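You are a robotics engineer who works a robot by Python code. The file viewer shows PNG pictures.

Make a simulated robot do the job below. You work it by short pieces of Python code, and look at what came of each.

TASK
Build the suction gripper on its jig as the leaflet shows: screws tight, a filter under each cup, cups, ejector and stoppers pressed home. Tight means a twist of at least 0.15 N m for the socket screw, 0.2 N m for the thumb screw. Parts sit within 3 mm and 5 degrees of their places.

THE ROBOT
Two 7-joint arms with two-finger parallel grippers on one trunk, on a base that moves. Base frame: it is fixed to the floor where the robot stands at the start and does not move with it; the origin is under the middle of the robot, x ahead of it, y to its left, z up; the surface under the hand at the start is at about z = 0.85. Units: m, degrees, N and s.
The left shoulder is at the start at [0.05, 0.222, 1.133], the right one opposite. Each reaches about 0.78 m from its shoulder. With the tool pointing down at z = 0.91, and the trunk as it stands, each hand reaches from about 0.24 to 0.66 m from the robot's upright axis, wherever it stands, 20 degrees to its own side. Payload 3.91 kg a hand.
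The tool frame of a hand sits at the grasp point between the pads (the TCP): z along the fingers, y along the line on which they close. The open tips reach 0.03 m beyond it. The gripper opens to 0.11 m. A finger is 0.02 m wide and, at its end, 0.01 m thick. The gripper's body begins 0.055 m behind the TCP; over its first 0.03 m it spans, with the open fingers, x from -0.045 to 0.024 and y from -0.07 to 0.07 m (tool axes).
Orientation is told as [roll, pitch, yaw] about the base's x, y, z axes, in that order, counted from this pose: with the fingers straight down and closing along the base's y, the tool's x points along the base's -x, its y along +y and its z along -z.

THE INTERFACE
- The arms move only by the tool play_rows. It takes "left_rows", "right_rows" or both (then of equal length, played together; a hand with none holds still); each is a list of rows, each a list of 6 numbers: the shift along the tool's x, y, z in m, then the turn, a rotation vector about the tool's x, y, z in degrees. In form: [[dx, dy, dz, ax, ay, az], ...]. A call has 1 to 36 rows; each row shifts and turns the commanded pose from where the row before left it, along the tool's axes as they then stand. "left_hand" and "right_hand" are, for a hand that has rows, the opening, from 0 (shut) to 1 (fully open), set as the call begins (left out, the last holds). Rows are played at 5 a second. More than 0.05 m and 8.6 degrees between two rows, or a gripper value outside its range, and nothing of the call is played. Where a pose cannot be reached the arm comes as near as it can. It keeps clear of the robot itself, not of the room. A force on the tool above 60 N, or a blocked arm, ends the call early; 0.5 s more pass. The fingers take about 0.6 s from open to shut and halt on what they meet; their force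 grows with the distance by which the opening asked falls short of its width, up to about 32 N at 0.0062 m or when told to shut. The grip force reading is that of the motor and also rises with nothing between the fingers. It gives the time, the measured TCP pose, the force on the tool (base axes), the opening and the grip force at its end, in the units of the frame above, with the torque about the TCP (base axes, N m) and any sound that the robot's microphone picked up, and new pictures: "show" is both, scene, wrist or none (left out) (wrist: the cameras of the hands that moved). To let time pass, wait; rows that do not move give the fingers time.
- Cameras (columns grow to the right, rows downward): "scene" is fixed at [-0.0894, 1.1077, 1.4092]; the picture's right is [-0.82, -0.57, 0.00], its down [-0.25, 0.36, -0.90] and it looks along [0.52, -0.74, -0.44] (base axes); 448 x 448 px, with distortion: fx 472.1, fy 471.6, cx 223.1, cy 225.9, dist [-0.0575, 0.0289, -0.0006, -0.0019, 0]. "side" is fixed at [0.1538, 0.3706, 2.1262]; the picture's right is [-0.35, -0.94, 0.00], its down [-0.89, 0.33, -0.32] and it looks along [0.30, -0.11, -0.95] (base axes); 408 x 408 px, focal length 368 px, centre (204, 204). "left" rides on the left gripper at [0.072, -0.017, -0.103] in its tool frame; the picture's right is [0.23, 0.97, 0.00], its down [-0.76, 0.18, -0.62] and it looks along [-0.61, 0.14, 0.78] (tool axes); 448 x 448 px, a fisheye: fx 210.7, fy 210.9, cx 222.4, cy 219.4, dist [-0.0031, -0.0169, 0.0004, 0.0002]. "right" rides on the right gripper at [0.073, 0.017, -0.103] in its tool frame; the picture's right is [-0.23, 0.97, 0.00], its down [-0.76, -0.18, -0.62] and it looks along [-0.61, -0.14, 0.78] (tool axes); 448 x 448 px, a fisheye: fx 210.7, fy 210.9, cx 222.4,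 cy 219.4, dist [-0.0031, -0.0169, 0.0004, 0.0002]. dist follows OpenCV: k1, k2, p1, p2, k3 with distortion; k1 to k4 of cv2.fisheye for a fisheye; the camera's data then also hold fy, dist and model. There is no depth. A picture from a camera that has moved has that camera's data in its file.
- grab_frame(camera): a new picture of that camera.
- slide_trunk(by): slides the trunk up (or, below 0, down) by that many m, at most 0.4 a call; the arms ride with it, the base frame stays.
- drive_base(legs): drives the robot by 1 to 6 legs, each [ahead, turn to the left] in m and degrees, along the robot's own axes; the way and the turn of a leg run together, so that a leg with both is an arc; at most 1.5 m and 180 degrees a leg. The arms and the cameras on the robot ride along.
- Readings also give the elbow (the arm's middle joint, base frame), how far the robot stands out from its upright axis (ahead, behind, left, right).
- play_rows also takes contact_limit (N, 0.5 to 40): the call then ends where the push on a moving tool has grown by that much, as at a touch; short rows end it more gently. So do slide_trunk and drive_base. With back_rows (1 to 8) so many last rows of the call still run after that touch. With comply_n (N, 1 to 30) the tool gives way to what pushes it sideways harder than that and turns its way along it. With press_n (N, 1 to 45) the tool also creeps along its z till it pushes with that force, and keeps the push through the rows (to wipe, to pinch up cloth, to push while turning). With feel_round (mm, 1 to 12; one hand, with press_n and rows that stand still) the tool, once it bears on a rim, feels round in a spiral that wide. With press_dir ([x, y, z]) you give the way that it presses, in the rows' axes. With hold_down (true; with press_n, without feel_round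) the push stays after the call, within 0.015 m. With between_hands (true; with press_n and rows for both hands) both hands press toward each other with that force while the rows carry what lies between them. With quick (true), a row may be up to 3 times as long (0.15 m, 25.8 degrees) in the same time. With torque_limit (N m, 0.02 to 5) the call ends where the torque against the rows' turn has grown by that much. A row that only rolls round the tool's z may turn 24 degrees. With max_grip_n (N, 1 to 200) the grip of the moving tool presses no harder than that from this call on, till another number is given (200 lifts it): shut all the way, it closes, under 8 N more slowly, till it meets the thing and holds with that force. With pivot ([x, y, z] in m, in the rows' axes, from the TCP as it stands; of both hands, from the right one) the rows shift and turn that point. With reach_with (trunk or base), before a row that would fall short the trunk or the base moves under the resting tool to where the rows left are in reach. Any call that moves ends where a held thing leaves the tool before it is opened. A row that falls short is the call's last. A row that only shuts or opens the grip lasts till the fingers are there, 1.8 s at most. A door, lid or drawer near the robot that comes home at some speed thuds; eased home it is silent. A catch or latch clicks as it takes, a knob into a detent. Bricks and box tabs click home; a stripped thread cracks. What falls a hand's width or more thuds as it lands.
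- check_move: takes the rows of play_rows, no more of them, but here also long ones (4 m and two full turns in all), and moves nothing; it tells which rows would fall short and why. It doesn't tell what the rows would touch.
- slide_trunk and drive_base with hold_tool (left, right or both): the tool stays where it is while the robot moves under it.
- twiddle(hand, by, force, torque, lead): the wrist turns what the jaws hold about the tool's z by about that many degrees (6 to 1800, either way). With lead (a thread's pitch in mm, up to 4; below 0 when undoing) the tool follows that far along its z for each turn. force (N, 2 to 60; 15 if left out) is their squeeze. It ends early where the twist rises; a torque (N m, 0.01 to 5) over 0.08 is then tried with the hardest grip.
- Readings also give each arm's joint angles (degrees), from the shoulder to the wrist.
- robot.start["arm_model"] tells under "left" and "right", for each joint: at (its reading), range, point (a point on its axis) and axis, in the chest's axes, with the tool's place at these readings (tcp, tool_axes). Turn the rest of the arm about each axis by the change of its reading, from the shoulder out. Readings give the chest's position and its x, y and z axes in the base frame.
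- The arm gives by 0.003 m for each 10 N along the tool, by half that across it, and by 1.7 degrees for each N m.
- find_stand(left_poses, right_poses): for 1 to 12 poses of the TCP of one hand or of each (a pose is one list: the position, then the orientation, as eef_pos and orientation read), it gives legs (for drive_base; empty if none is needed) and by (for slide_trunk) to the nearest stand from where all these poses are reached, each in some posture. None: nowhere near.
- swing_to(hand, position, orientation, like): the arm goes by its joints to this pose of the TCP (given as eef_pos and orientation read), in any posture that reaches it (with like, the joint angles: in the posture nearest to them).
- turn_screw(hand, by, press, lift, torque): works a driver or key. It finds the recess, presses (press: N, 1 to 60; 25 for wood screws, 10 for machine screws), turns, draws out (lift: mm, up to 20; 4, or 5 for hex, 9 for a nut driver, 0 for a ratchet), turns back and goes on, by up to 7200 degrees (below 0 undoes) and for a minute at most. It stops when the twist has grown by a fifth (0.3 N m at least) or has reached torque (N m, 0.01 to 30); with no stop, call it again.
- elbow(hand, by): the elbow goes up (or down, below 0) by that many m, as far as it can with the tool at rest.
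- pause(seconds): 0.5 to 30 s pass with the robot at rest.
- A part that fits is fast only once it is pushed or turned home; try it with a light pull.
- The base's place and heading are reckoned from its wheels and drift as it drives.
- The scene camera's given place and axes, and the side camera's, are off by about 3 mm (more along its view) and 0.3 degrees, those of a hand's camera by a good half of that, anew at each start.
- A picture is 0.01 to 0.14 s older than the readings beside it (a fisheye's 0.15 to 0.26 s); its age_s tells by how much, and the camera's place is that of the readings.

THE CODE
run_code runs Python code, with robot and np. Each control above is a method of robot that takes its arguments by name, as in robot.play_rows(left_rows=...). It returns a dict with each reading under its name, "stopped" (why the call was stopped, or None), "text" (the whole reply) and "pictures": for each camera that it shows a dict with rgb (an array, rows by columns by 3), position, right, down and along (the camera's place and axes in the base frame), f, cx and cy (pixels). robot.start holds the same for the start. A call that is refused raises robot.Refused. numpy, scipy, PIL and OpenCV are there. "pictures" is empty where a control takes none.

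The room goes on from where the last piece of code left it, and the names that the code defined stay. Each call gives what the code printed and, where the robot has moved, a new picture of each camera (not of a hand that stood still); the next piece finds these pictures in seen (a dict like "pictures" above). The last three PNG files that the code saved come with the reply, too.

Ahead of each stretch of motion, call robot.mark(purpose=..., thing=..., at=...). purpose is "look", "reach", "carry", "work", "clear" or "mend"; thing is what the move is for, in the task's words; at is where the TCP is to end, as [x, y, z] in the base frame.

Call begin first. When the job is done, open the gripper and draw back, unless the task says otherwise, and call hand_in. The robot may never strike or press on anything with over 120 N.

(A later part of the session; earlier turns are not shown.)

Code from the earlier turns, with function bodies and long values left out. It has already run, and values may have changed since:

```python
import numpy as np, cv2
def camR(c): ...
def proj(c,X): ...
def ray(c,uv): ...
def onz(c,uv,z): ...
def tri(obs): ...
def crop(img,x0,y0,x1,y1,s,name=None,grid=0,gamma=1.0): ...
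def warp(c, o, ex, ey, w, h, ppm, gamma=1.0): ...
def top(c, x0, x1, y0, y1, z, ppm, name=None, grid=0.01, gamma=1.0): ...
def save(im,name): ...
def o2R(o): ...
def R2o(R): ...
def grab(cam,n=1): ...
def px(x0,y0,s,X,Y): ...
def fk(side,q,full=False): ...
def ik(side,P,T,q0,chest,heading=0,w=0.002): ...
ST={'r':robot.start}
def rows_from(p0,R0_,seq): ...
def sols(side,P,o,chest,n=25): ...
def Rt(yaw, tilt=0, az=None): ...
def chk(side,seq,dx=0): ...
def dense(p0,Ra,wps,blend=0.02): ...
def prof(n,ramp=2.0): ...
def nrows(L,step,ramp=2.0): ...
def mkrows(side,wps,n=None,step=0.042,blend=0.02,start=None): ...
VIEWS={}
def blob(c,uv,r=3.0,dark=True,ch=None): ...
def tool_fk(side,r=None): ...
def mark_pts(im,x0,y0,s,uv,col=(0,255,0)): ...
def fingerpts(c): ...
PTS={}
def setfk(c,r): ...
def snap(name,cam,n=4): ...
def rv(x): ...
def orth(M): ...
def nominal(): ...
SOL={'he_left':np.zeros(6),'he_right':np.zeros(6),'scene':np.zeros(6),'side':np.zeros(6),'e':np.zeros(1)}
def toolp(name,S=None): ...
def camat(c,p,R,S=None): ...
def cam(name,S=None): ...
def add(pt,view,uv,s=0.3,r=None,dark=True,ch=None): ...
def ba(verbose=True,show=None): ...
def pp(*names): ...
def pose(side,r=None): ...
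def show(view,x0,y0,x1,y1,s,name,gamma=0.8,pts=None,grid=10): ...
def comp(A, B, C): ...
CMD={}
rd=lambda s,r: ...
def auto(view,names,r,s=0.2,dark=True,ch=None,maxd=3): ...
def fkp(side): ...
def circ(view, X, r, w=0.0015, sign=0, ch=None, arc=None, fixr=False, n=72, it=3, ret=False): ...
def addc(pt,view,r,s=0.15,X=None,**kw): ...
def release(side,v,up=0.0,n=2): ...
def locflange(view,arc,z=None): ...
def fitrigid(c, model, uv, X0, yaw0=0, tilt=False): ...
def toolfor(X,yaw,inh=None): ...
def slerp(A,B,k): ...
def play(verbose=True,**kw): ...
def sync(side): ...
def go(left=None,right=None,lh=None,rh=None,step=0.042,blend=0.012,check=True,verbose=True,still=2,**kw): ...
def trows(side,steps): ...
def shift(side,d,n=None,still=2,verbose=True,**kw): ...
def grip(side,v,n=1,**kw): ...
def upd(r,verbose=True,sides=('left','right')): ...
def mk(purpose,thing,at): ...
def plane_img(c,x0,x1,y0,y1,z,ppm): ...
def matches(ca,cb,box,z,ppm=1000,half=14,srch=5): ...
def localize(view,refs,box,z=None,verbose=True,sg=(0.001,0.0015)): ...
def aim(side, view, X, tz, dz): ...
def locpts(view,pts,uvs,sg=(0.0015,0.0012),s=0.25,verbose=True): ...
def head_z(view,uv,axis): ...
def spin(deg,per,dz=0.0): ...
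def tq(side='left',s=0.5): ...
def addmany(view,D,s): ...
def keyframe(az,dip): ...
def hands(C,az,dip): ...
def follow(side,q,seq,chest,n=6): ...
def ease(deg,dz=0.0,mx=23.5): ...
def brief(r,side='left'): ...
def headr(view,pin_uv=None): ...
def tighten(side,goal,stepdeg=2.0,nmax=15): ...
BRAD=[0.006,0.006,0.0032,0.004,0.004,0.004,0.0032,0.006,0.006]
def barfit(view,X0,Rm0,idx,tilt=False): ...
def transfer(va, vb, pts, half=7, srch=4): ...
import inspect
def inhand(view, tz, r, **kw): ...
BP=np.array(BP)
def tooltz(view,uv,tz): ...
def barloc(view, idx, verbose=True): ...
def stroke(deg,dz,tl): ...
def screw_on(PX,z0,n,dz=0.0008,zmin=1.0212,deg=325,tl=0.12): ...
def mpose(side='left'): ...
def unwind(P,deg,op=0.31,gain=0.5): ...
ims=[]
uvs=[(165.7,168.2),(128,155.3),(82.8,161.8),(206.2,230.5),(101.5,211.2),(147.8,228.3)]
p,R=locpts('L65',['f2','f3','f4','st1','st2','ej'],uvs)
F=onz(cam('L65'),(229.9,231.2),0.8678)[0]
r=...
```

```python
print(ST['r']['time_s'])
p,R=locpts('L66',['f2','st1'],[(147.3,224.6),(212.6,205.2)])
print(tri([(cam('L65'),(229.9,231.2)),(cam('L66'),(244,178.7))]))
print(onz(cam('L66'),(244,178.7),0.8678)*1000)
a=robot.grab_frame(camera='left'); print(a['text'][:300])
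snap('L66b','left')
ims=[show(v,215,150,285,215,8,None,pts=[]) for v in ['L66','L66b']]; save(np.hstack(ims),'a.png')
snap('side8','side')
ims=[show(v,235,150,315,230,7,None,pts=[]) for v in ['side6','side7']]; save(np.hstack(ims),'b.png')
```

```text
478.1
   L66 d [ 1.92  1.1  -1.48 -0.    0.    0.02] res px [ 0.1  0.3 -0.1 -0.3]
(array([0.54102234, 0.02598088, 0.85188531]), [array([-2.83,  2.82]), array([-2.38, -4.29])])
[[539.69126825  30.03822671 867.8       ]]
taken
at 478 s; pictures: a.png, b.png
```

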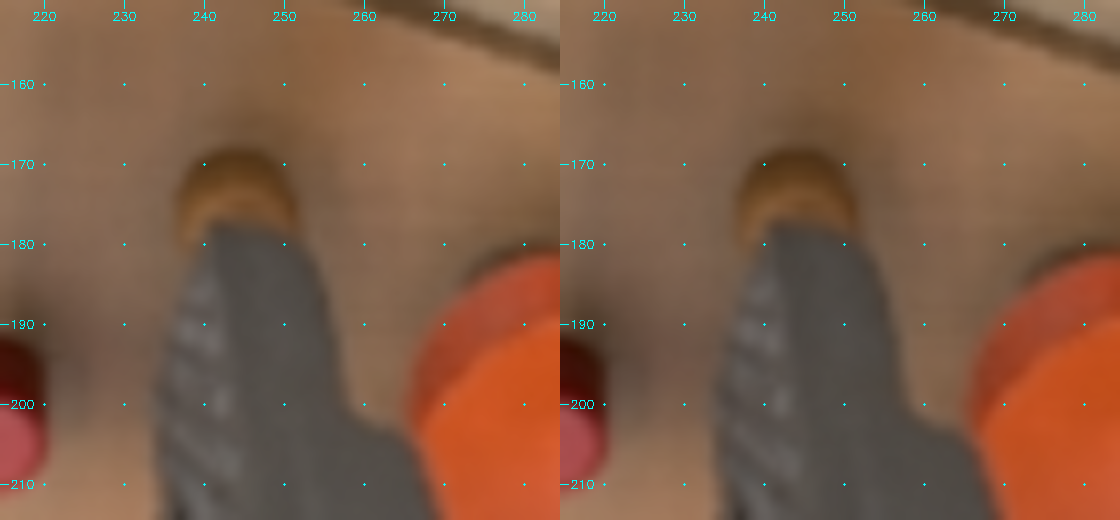

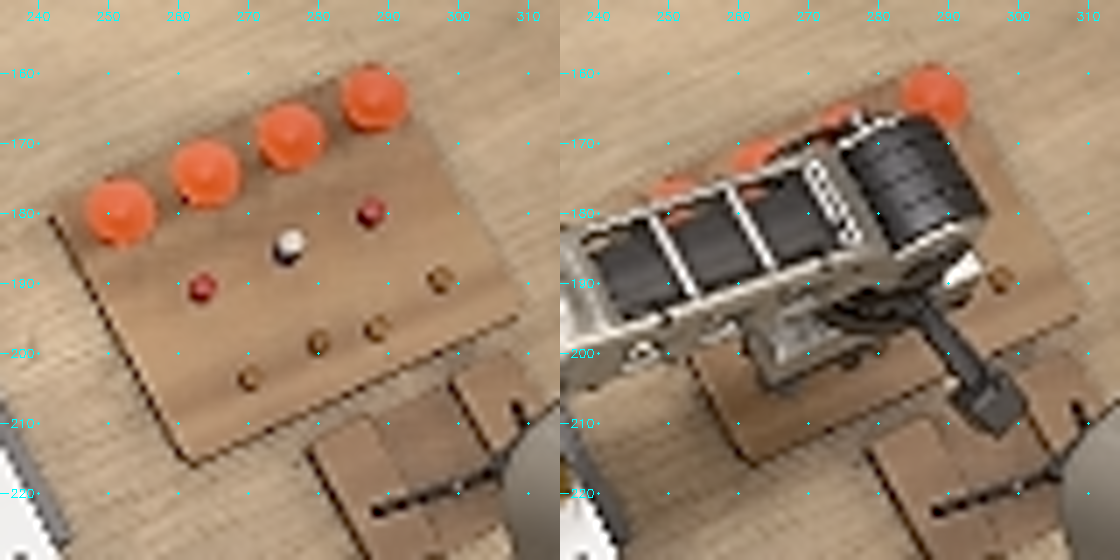

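```python
r=robot.pause(seconds=1.0); upd(r,True,('left',))
snap('L66c','left')
ims=[show(v,215,150,285,215,8,None,pts=[]) for v in ['L66','L66c']]; save(np.hstack(ims),'a.png')
```

```text
t 479.1 stopped: None chest z 1.1371
  left [0.5219, 0.0233, 0.9089] F [1.3, 0.5, 0.2] T [-0.03, 0.0, 0.02] gap 0.0223 0.0 q [96, 17, -104, 93, 95, -78, -6]
at 479 s; pictures: scene, side, a.png
```

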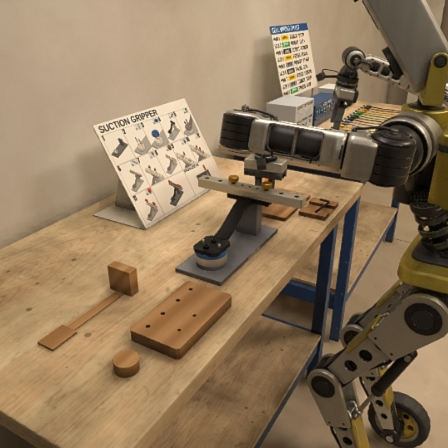

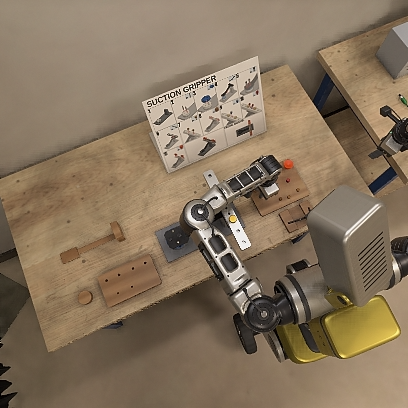

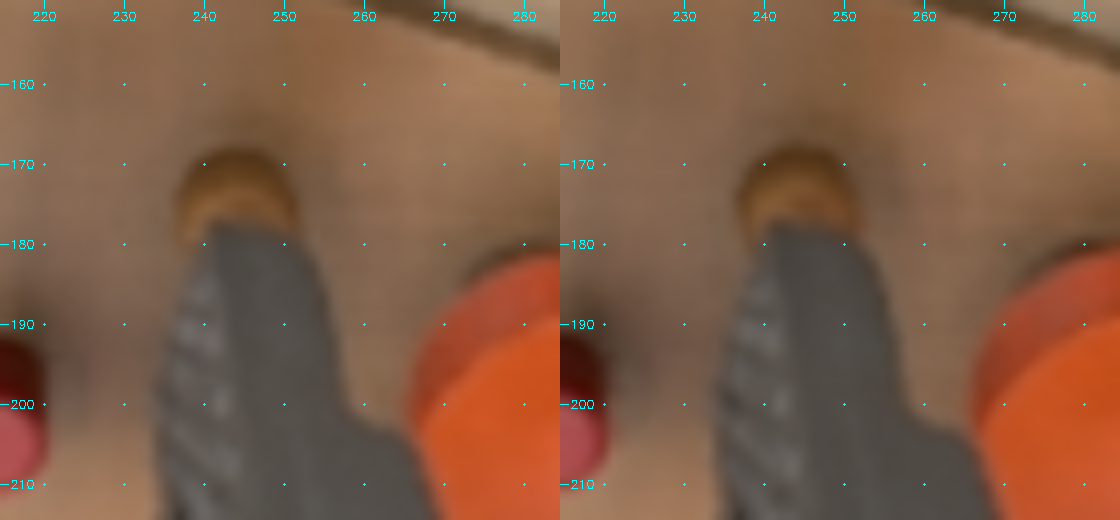

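```python
F=onz(cam('L66'),(244,179.5),0.8678)[0]; print(F*1000)
mk('reach','first filter',[F[0],F[1],0.8935])
r=go(left=[(np.array([0.527,0.0255,0.912]),Rt(-22)),(np.r_[F[:2]-[0.002,0.0005],0.909],Rt(2))],blend=0.004,lh=0.18)
snap('L67','left'); show('L67',150,130,290,250,7,'a.png',pts=[F,'f2','f3','f4','st1','st2','ej','c1'])
```

```text
[539.98394264  29.41623769 867.8       ]
t 482.4 stopped: None chest z 1.133
  left [0.5405, 0.0279, 0.909] F [0.5, 0.0, 0.1] T [0.02, 0.0, 0.03] gap 0.0193 0.1 q [98, 16, -107, 89, 98, -76, 73]
  fk-cmd [ 1.5 -1.8 -0.2] [0.17 0.24 0.07]
  fk [539.5  27.1 908.8] [0.18 0.23 2.07] tip [539.4  27.2 878.8]
at 482 s; pictures: scene, left, side, a.png
```

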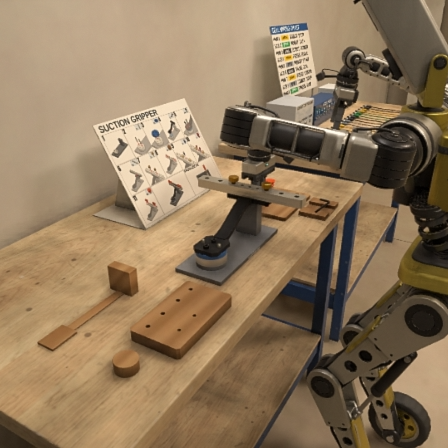

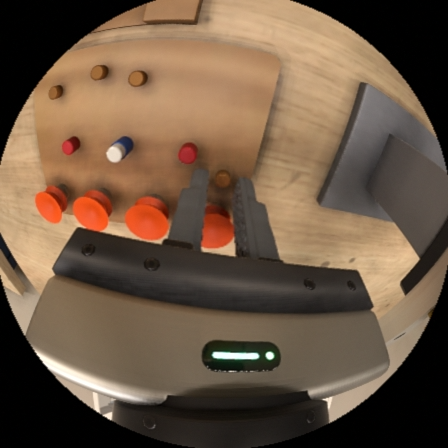

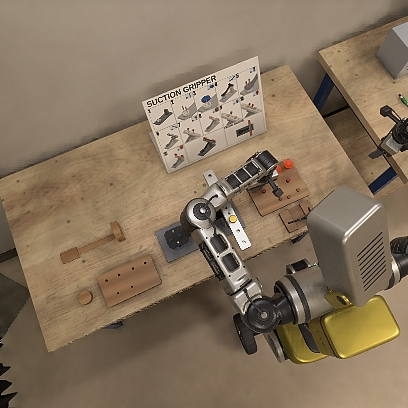

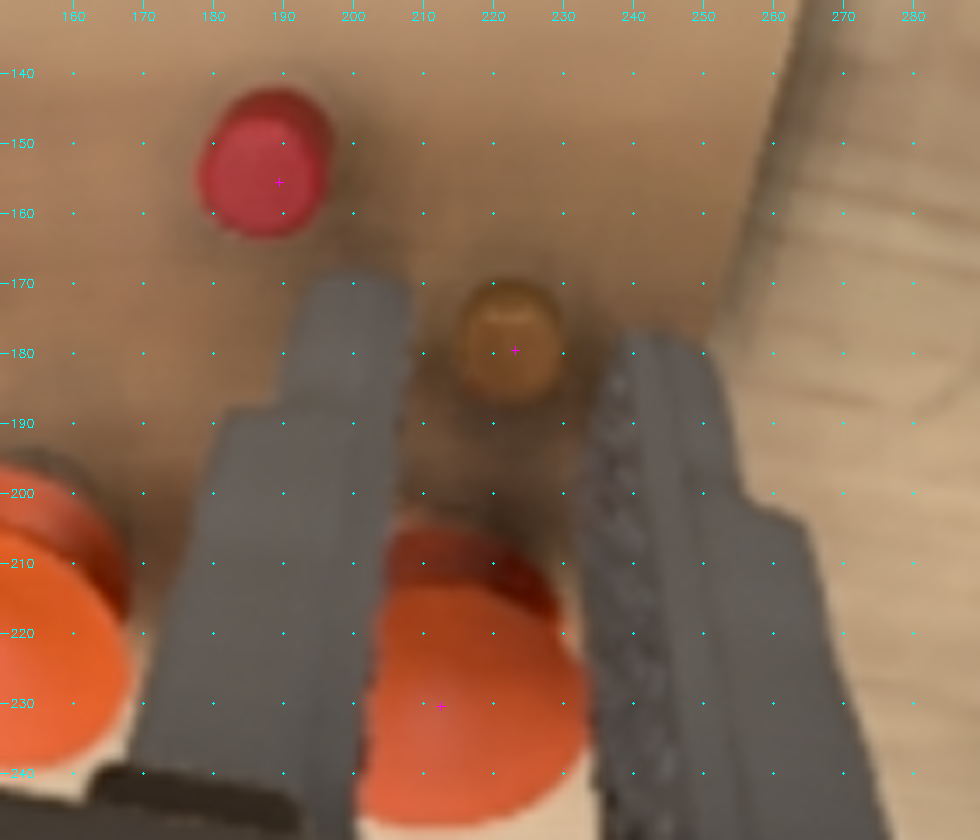

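```python
def tiles(view,names,name,half=14,s=9,cols=4,gamma=0.7):
    c=cam(view); ims=[]
    for n in names:
        X=PTS[n] if isinstance(n,str) else n; u=np.round(proj(c,X)[0]).astype(int); x0=int(np.clip(u[0]-half,0,448-2*half)); y0=int(np.clip(u[1]-half,0,448-2*half))
        ims.append(show(view,x0,y0,x0+2*half,y0+2*half,s,None,gamma,pts=[X],grid=5))
    while len(ims)%cols: ims.append(np.zeros_like(ims[0]))
    save(np.vstack([np.hstack(ims[i:i+cols]) for i in range(0,len(ims),cols)]),name)
tiles('L67',[F,'f2','f3','f4','st1','st2','ej'],'a.png')
for n,r_,ch in [('st1',0.0055,None),('st2',0.0055,None),('ej',0.006,None),('f2',0.0053,None),('f3',0.0053,None),('f4',0.0053,None)]:
    X,r1,e=circ('L67',PTS[n],r_,w=0.002); print(n,((X-PTS[n])*1000).round(2),round(r1*1000,2),round(e,2),proj(cam('L67'),X)[0].round(1))
```

```text
st1 [-0.03 -2.52  0.  ] 6.08 0.25 [185.8 154.8]
st2 [-0.51 -1.25  0.  ] 7.02 0.25 [ 69.7 145.7]
ej [-0.26 -1.51  0.  ] 7.22 0.62 [115.5 152.8]
f2 [-0.84 -1.95  0.  ] 6.59 0.35 [137.1  78.1]
f3 [-0.72 -0.98  0.  ] 6.34 0.28 [99.9 71.9]
f4 [-0.64  0.13  0.  ] 6.0 0.12 [57.4 91.3]
at 482 s; pictures: a.png
```

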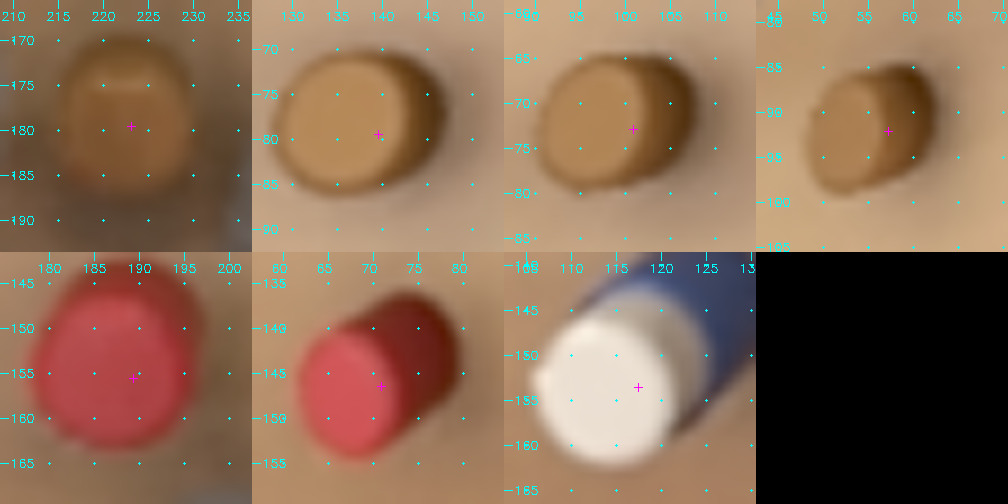

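```python
PTS['f1n']=F.copy()
for n,uv in zip(['f1n','f2','f3','f4','st1','st2','ej'],[(222.3,180.8),(135.5,78.6),(96.3,72.4),(52.6,93.0),(186.2,154.9),(67.3,147.4),(113.7,154.0)]): add(n,'L67',uv,0.3)
for n,uv in zip(['f2','f3','f4','st1','st2','ej'],uvs): add(n,'L65',uv,0.4)
for n,uv in zip(['f1n','f2','st1'],[(244,179.6),(147.3,224.6),(212.6,205.2)]): add(n,'L66',uv,0.5)
ba(verbose=False) if 'verbose' in inspect.signature(ba).parameters else ba()
pp('f1','f2','f3','f4','st','ej','c1','c2','c3','c4')
for v in ['L65','L66','L67']:
    print(v,(toolp(v)[0]*1000).round(1),(SOL['v_'+v]*1000).round(1))
print(pose('left')[0]*1000, ST['r']['left_eef_pos'])
for n,uv in zip(['f1n','f2','f3','f4','st1','st2','ej'],[(222.3,180.8),(135.5,78.6),(96.3,72.4),(52.6,93.0),(186.2,154.9),(67.3,147.4),(113.7,154.0)]): print(n,(proj(cam('L67'),PTS[n])[0]-uv).round(2))
```

```text
f1 [471.8  -3.5 868.5]
f2 [477.5 -44.4 868.5]
f3 [473.8 -76.  868.6]
f4 [ 488.  -118.7  868.5]
st1 [5.247e+02 5.000e-01 8.724e+02]
st2 [533.1 -98.8 872.3]
ej [528.9 -49.2 882.4]
c1 [572.3  29.4 890.4]
c2 [576.6 -20.3 890.4]
c3 [580.6 -70.  890.4]
c4 [ 584.6 -119.3  890.4]
f1old [472.2  -3.1 867.8]
f1n [538.4  29.9 871.5]
L65 [473.5  -2.5 910.6] [ 0.6 -0.2  0.6 -0.4 -0.   0.4]
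L66 [522.3  22.8 909.3] [ 1.   0.6 -0.4  0.1 -0.1  0.2]
L67 [539.5  28.6 907.3] [-0.   1.5 -1.5  1.2 -0.4 -1.2]
[539.48218843  27.11915328 908.82532581] [0.5405, 0.0279, 0.909]
f1n [ 0.03 -0.04]
f2 [-0.03 -0.05]
f3 [0.27 0.11]
f4 [ 0.57 -0.25]
st1 [-0.1  0.4]
st2 [-0.01 -0.2 ]
ej [-0.23  0.06]
at 482 s; pictures: none, as the robot has not moved
```

```python
ZF=0.8685
F=onz(cam('L67'),(222.3,180.8),ZF)[0]; p,R=toolp('L67'); d=aim('left','L67',F,0.03,0.8938-p[2]); print(F*1000,d*1000)
r=shift('left',[d[0]*0.7-0.0005,d[1]*0.8,d[2]],n=4,still=2,contact_limit=3)
snap('L68','left')
show('L68',185,150,255,220,12,'a.png',pts=[F,'st1','c1'],grid=5)
p,R=pose('left'); print(tooltz('L68',(220.5,189),0.025)*1000)
```

```text
[540.01228813  30.35897338 868.5       ] [  0.66313333   1.66064889 -13.54483111]
t 483.8 stopped: None chest z 1.133
  left [0.5384, 0.0308, 0.8952] F [1.0, 0.1, -0.1] T [-0.02, 0.0, -0.01] gap 0.0193 0.0 q [96, 16, -107, 90, 97, -75, 73]
  fk-cmd [-0.2  0.8  0.2] [ 0.15  0.11 -0.  ]
  fk [538.6  30.  895.6] [0.21 0.18 2.02] tip [538.5  30.1 865.6]
[-0.03076701  0.12059597 25.        ]
at 484 s; pictures: scene, left, side, a.png
```

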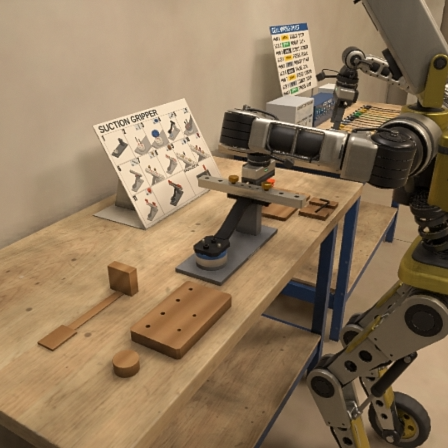

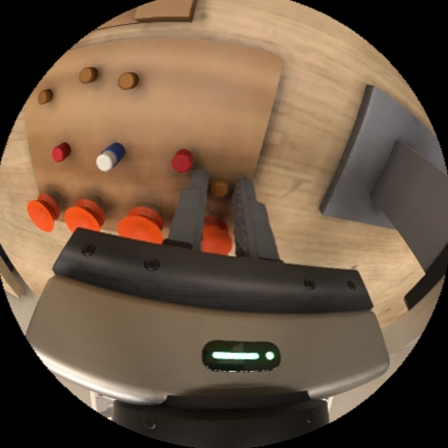

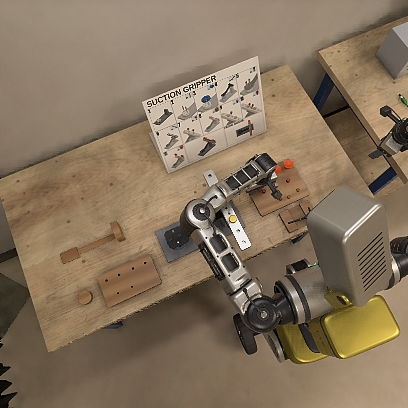

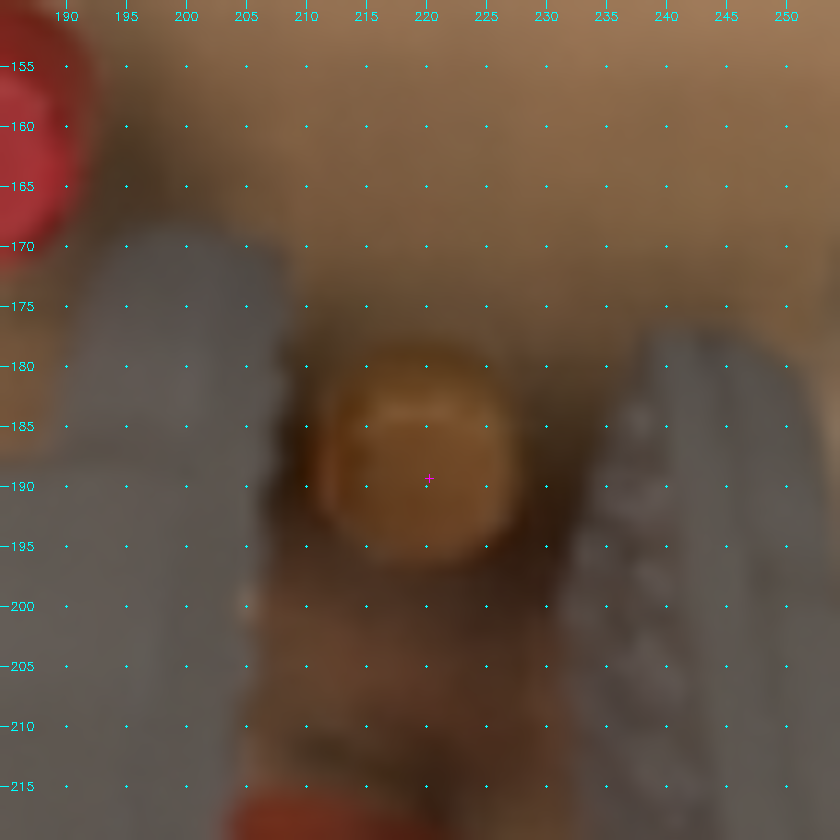

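```python
def prevuv(va,names):
    return [(n,proj(cam(va),PTS[n])[0]) for n in names]
names=['f2','f3','f4','st1','st2','ej']
SOL['v_L68']=SOL['v_L67'].copy()
T=transfer('L67','L68',prevuv('L67',names),half=8); print(T.round(2))
p,R=locpts('L68',names,T[:,:2]); print(p*1000)
print(tri([(cam('L67'),(222.3,180.8)),(cam('L68'),(219.3,189.9))]))
```

```text
[[125.62  80.98   0.98]
 [ 85.42  75.34   0.99]
 [ 42.39  97.28   0.99]
 [180.51 163.39   0.89]
 [ 57.36 154.12   0.99]
 [103.36 162.32   0.98]]
   L68 d [-0.38  0.39 -0.23 -0.01  0.01  0.03] res px [-0.  -0.  -0.1 -0.1 -0.   0.  -0.1 -0.2  0.1  0.1  0.2  0.1]
[538.22174484  30.34302706 895.34074383]
(array([0.53880762, 0.02994015, 0.87082095]), [array([-0.1 , -0.03]), array([0.11, 0.04])])
at 484 s; pictures: none, as the robot has not moved
```

```python
r=play(left_rows=trows('left',[[0.0003,-0.0003,-0.0011],[0,0,0],[0,0,0]]),left_hand=0.0,max_grip_n=15)
snap('L69','left')
show('L69',185,150,255,220,12,'a.png',pts=[F,'st1','c1'],grid=5)
```

```text
t 484.7 stopped: None chest z 1.133
  left [0.5398, 0.0305, 0.8932] F [-0.3, 0.4, 0.1] T [0.01, 0.01, 0.01] gap 0.011 14.2 q [96, 16, -107, 90, 97, -75, 73]
  fk-cmd [-1.2 -0.3 -0.2] [ 0.05  0.15 -0.13]
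  fk [537.8  29.  894.1] [0.16 0.25 1.89] tip [537.7  29.1 864.1]
at 485 s; pictures: scene, left, side, a.png
```

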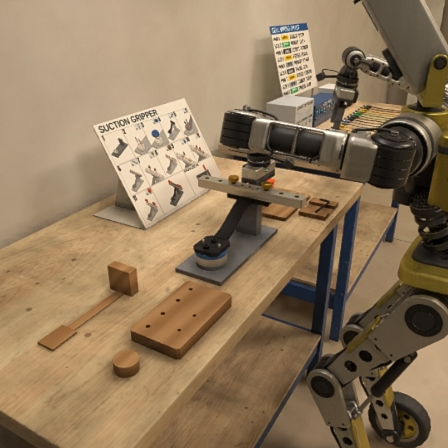

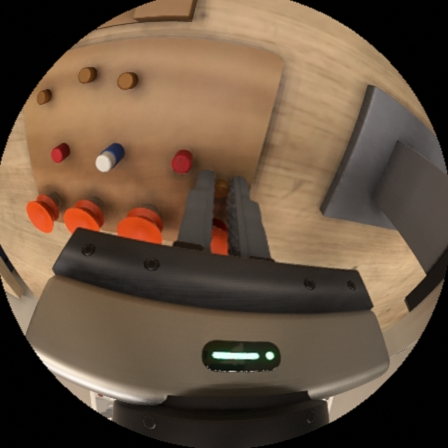

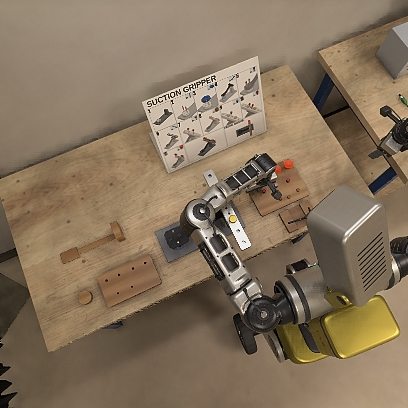

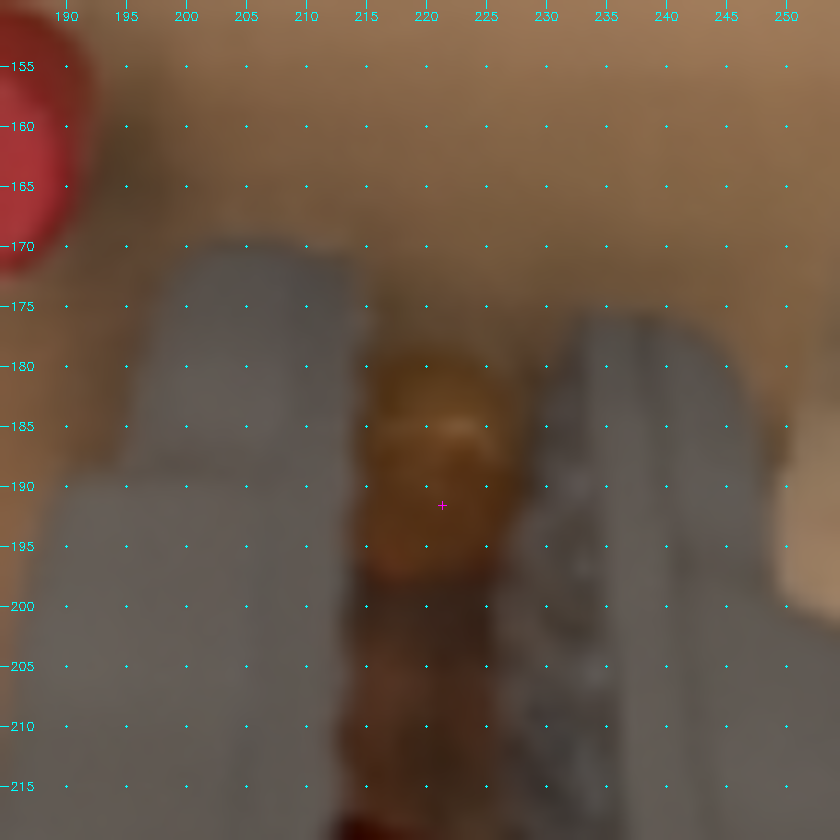

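```python
p,R=CMD['left']
H=np.r_[BP[0][:2]-[0.001,0.0],1.0265]
mk('carry','first filter',[H[0],H[1],1.0185])
r=go(left=[(p+[0,0,0.055],R),(np.array([0.565,0.09,1.045]),Rt(4)),(H+[0,-0.004,0.022],Rt(5)),(H,Rt(5))],blend=0.02)
snap('L70','left')
show('L70',170,100,270,220,8,'a.png',pts=list(BP),grid=5)
```

```text
t 487.0 stopped: None chest z 1.1331
  left [0.6036, 0.1863, 1.027] F [-0.3, 0.0, -0.3] T [0.01, 0.0, 0.0] gap 0.0109 14.4 q [107, 35, -101, 82, 104, -91, 50]
  fk-cmd [0.1 1.7 0.4] [-0.08 -0.4  -0.14]
  fk [ 603.3  186.3 1026.9] [-0.12 -0.4   4.86] tip [603.5 186.3 996.9]
at 487 s; pictures: scene, left, side, a.png
```

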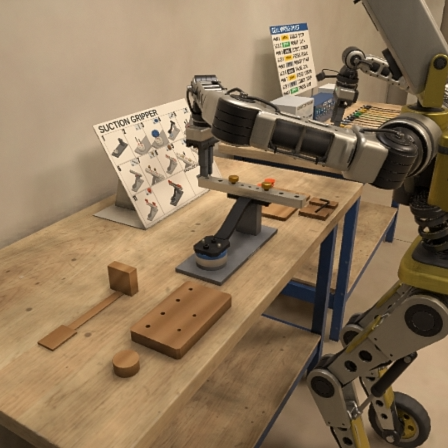

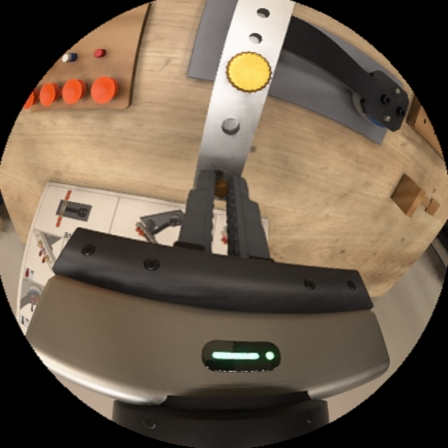

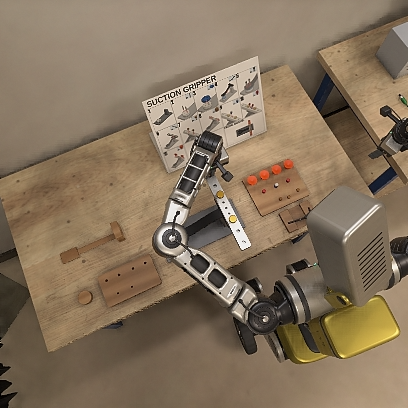

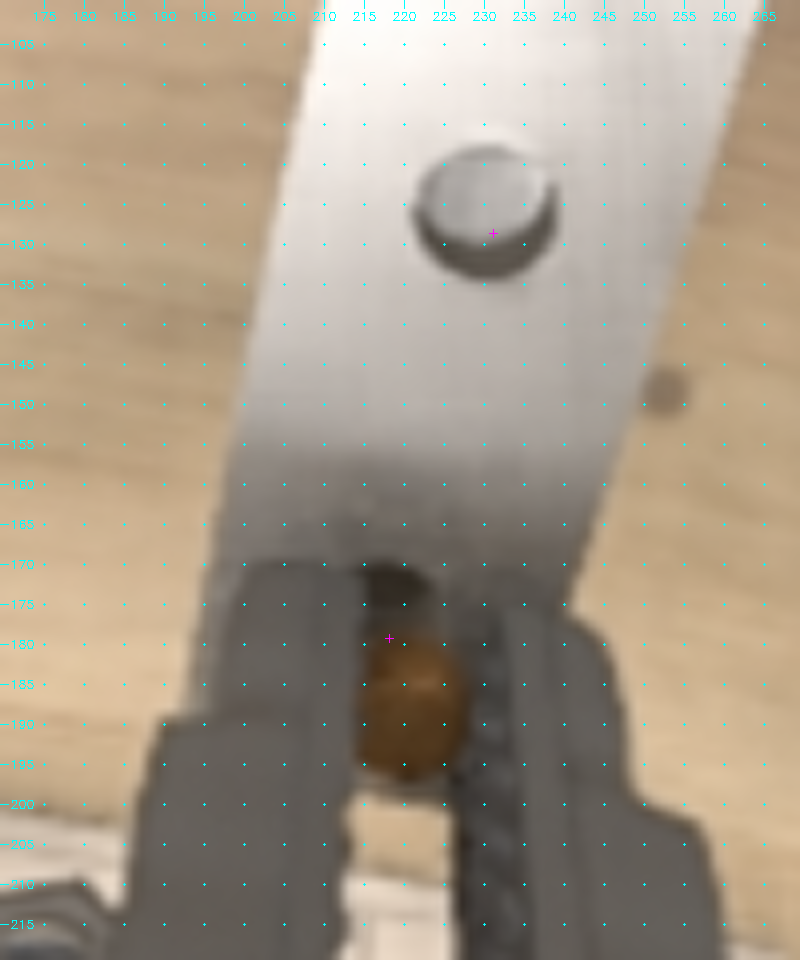

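```python
p,R=barloc('L70',[1,3,4]); print((p*1000).round(2),R2o(R).round(2))
c=cam('L70')
X,r1,e=circ(c,BP[0],0.0059,w=0.0012,sign=1,arc=[(150,215)],fixr=True); print('port0',(X-BP[0])*1000,e)
for tz,arc,sg in [(0.0255,[(-50,50)],0),(0.034,[(135,225)],0)]:
    print(tz,inhand('L70',tz,0.0055,w=0.0015,ch=[1,0,-1],arc=arc,fixr=True,sign=-1))
im=show('L70',200,160,240,205,20,None,0.6,pts=[BP[0],p+R[:,2]*0.0255,p+R[:,2]*0.034],grid=5)
def ring(im,view,X,r,x0,y0,s,col):
    A=np.linspace(0,2*np.pi,60); uv=proj(cam(view),X+r*np.stack([np.cos(A),np.sin(A),0*A],1))
    for u in uv: cv2.circle(im,(int((u[0]-x0+0.5)*s),int((u[1]-y0+0.5)*s)),1,col,-1)
ring(im,'L70',BP[0],0.006,200,160,20,(0,255,0)); ring(im,'L70',p+R[:,2]*0.0255,0.0055,200,160,20,(255,255,0)); ring(im,'L70',p+R[:,2]*0.034,0.0055,200,160,20,(255,0,0))
save(im,'a.png')
```

```text
hole 1 [-1.44 -1.13  0.  ] r 6.00 e 0.06
   hole 3 [-0.85 -0.88  0.  ] r 4.00 e 0.03
   hole 4 [-0.65 -0.79  0.  ] r 3.99 e 0.04
   L70 d [ 1.14  0.85  1.27  0.   -0.    0.03] res px [ 0.2  0.1 -0.  -0.  -0.1 -0.1]
[ 604.43  187.18 1028.13] [-0.12 -0.4   4.89]
port0 [0.03760162 0.01308121 0.        ] 0.06476722818652206
0.0255 (array([-0.00119869,  0.00016971,  0.02550796]), 0.0055, 0.1334131781620613)
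0.034 (array([-0.00254834,  0.00015049,  0.03401736]), 0.0055, 0.04530758073538224)
at 487 s; pictures: a.png
```

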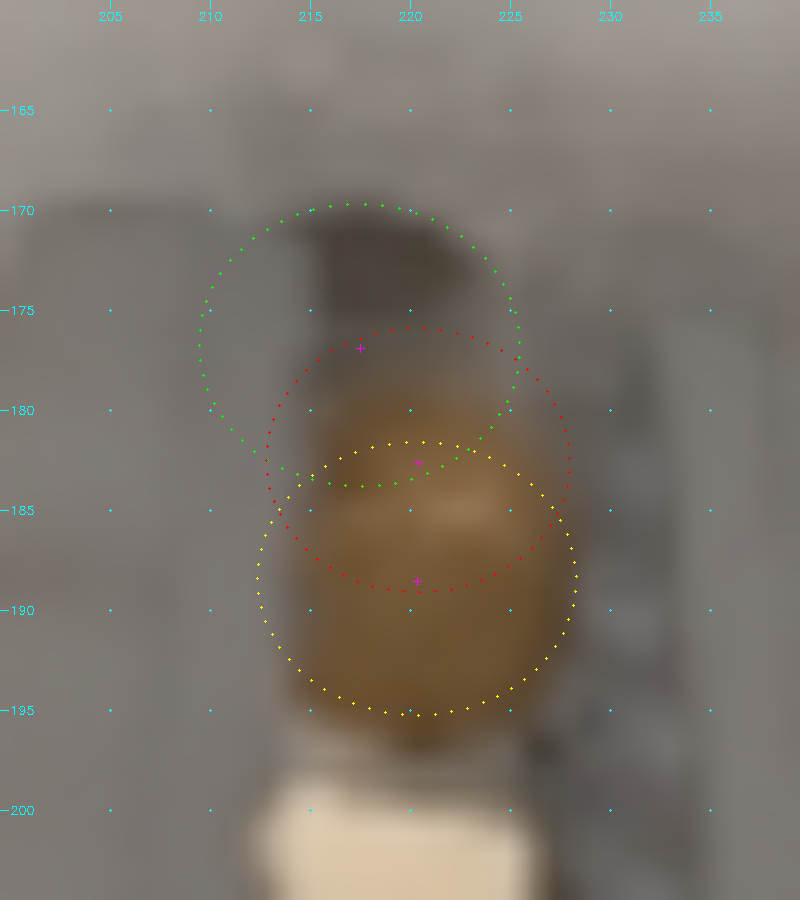

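```python
TF=np.array([-0.0018,0.00015,0.034])
p,R=toolp('L70'); d=BP[0]-(p+R@TF); print(d*1000)
r=shift('left',[d[0]*0.85,d[1]*0.85,d[2]+0.0022],n=3,still=2,contact_limit=3,max_grip_n=24)
snap('L71','left'); SOL['v_L71']=SOL['v_L70'].copy()
def portview(view,i,T,idx,name='a.png',rad=0.0055):
    p,R=barloc(view,idx,False); d=BP[i]-(p+R@T); print('  hand',(p*1000).round(2),'to go',(d*1000).round(2))
    im=show(view,200,160,240,205,20,None,0.6,pts=[BP[i],p+R@T],grid=5)
    ring(im,view,BP[i],BRAD[i],200,160,20,(0,255,0)); ring(im,view,p+R@T,rad,200,160,20,(255,0,0)); save(im,name); return d
d=portview('L71',0,TF,[1,3,4])
```

```text
[-2.29806058 -2.82427266 -6.63966073]
t 488.2 stopped: None chest z 1.1331
  left [0.6011, 0.1843, 1.0227] F [0.0, 0.4, -0.4] T [0.01, -0.03, 0.0] gap 0.0102 23.3 q [107, 35, -101, 83, 104, -90, 51]
  fk-cmd [-0.2 -0.7  1.2] [-0.03 -0.28 -0.17]
  fk [ 601.1  182.6 1023.5] [-0.09 -0.39  4.79] tip [601.3 182.5 993.5]
  hand [ 602.62  184.08 1023.69] to go [-0.49  0.27 -2.21]
at 488 s; pictures: scene, left, side, a.png
```

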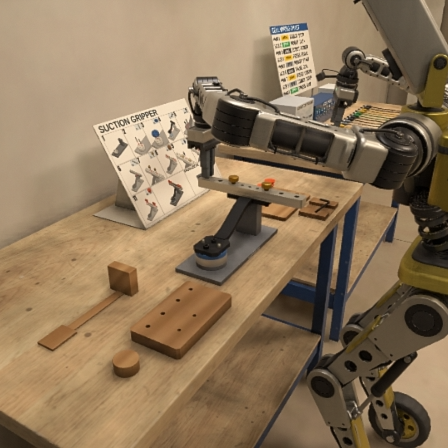

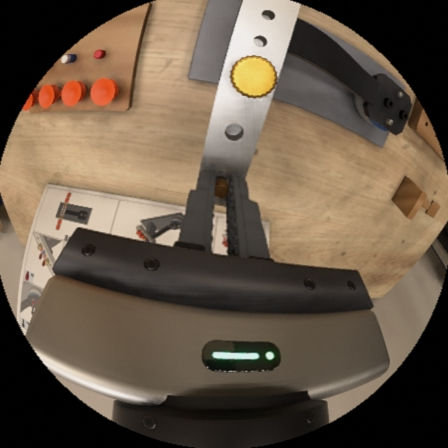

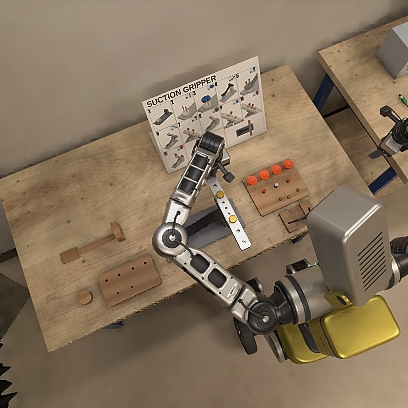

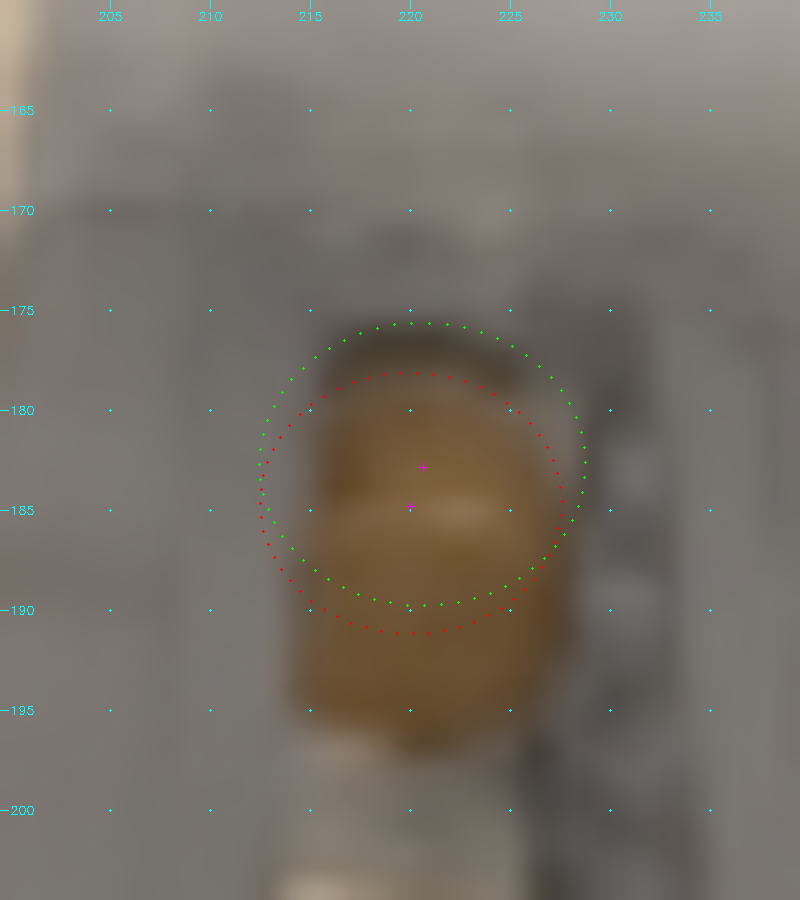

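```python
r=play(left_rows=trows('left',[[-0.0004,0.0002,-0.001],[0,0,-0.0015],[0,0,-0.0015],[0,0,-0.0013],[0,0,0],[0,0,0]]),contact_limit=3)
snap('L72','left'); SOL['v_L72']=SOL['v_L71'].copy()
d=portview('L72',0,TF,[1,3,4])
```

```text
t 489.8 stopped: stopped in row 5 (left hand): the force on the tool changed by as much as was asked; the commanded pose now lies on the row's line, as far along as the tool got chest z 1.1331
  left [0.6025, 0.1847, 1.0182] F [0.1, -0.3, 0.3] T [-0.01, -0.01, 0.0] gap 0.0102 23.5 q [106, 35, -101, 83, 103, -90, 51]
  fk-cmd [0. 0. 0.] [-0.03 -0.14 -0.08]
  fk [ 601.2  182.8 1017.9] [-0.09 -0.34  4.83] tip [601.4 182.7 987.9]
  hand [ 602.78  184.12 1018.56] to go [-0.61  0.22  2.93]
at 490 s; pictures: scene, left, side, a.png
```

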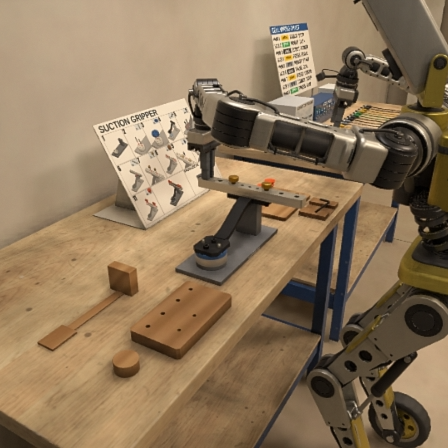

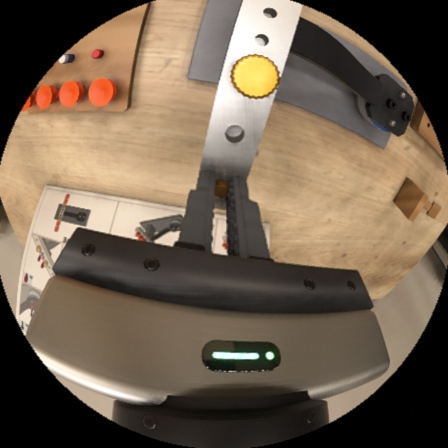

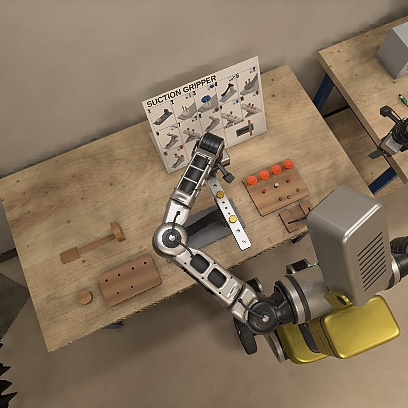

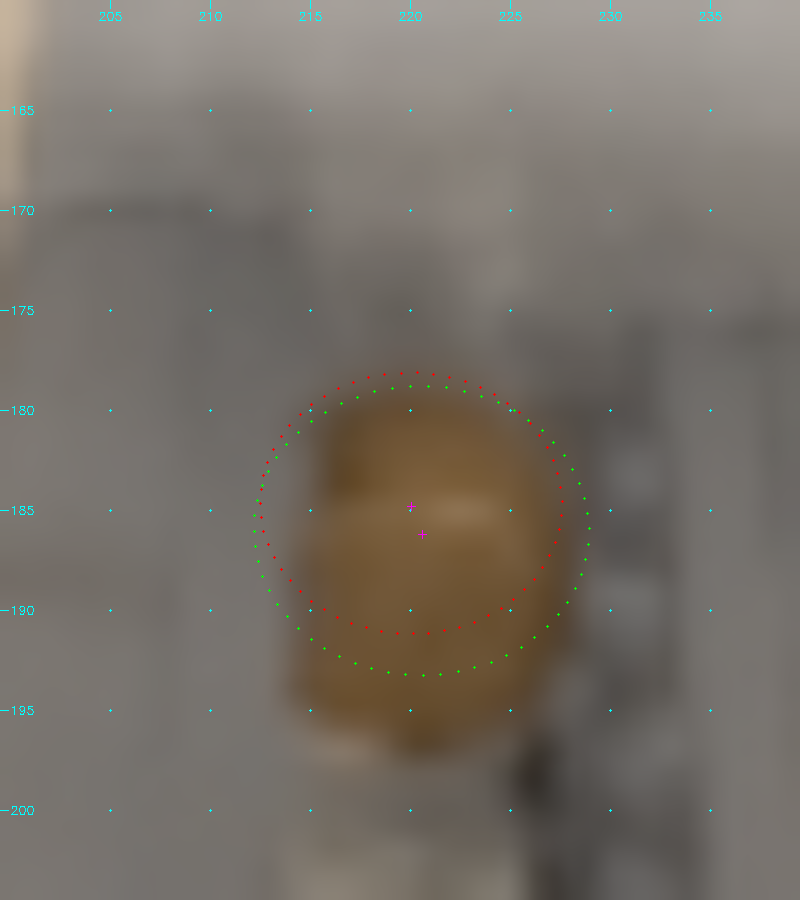

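```python
p,R=pose('left')
mk('clear','first filter',p+[0,0,0.012])
r=play(left_rows=trows('left',[[0,0,0],[0,0,0.002],[0,0,0.005],[0,0,0.005],[0,0,0],[0,0,0]]),left_hand=0.18)
snap('L73','left')
show('L73',180,105,260,205,10,'a.png',0.6,pts=[BP[0],BP[1]],grid=5)
```

```text
t 491.4 stopped: None chest z 1.1331
  left [0.6018, 0.1841, 1.0296] F [-0.7, -1.3, 0.7] T [0.0, -0.03, 0.01] gap 0.0193 0.0 q [108, 35, -100, 82, 104, -92, 51]
  fk-cmd [-0.2  0.2  0.3] [ 0.05 -0.12 -0.04]
  fk [ 601.   183.  1030.2] [-0.02 -0.37  4.84] tip [ 601.2  183.  1000.2]
at 491 s; pictures: scene, left, side, a.png
```

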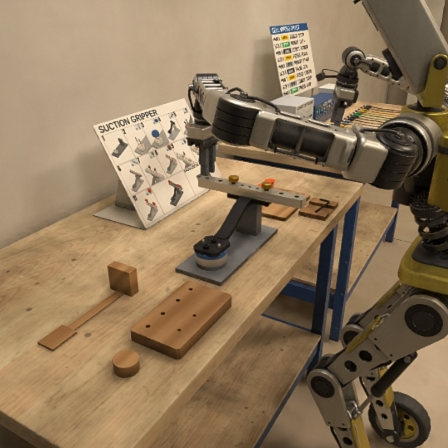

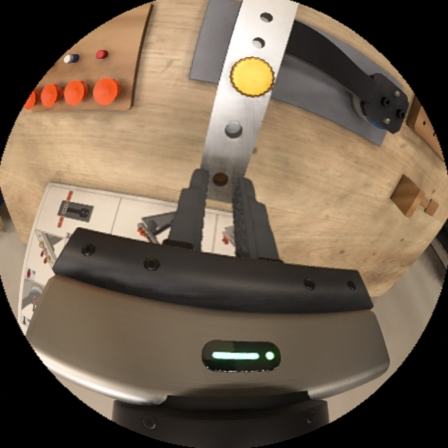

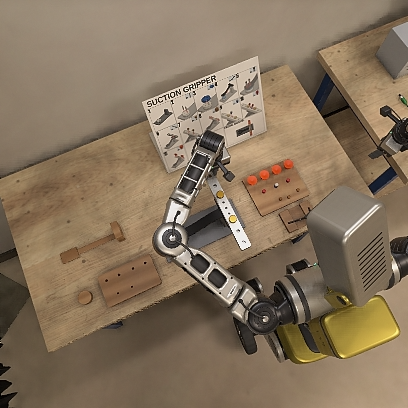

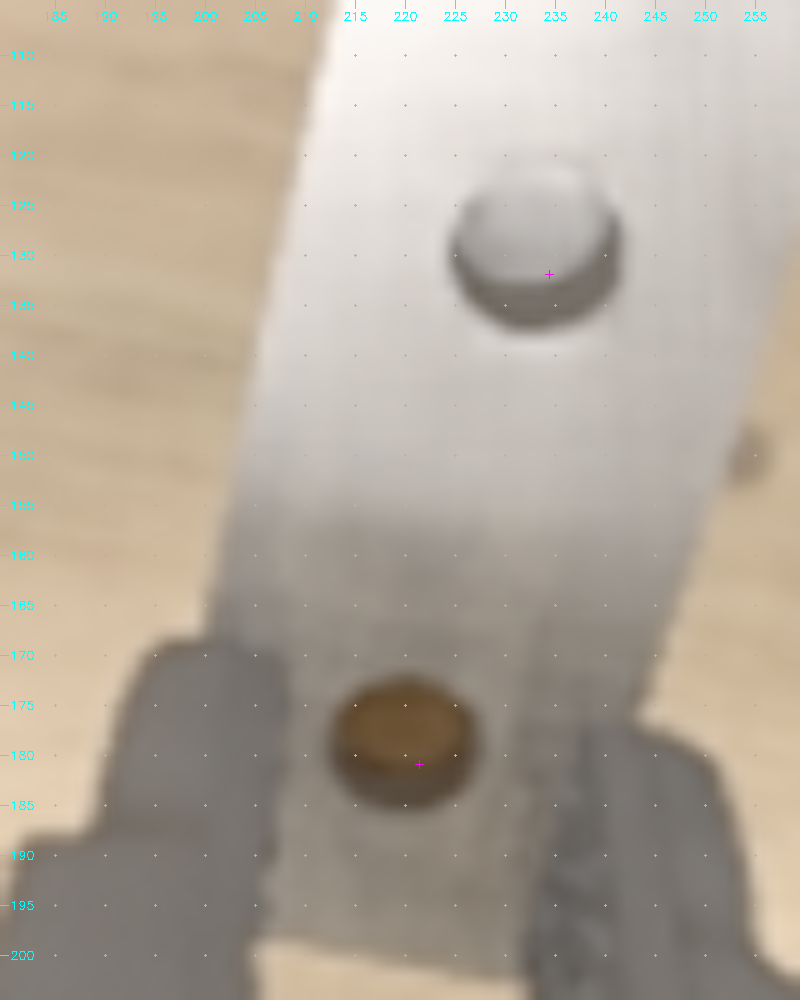

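```python
def totray(X,thing,z,yaw=5,lh=0.18,zend=None,up=0.012):
    p,R=CMD['left']
    mk('reach',thing,[X[0],X[1],zend or z])
    y0=R2o(R)[2]; W=[(p+[0,-0.002,up],R),(np.array([p[0]*0.7+X[0]*0.3,0.085,p[2]+up]),Rt(y0*0.6+yaw*0.4)),(np.r_[X[:2],z+0.045],Rt(yaw)),(np.r_[X[:2],z],Rt(yaw))]
    return go(left=W,blend=0.025,lh=lh)
r=totray(PTS['f2']-[0.0005,0,0],'second filter',0.908,zend=0.894); print(r['left_elbow'])
snap('L74','left'); tiles('L74',['f2','f3','f4','st1','st2','ej'],'a.png',cols=3,s=11)
```

```text
t 494.1 stopped: None chest z 1.1339
  left [0.48, -0.0453, 0.9073] F [1.0, 0.6, -0.1] T [0.01, 0.01, -0.01] gap 0.0193 0.0 q [98, 5, -105, 93, 96, -75, 91]
  fk-cmd [ 3.1 -0.5 -2. ] [-0.08 -0.42 -0.13]
  fk [480.2 -45.  906. ] [-0.12 -0.41  4.87] tip [480.4 -45.  876. ]
[0.4384, 0.233, 1.1672]
at 494 s; pictures: scene, left, side, a.png
```

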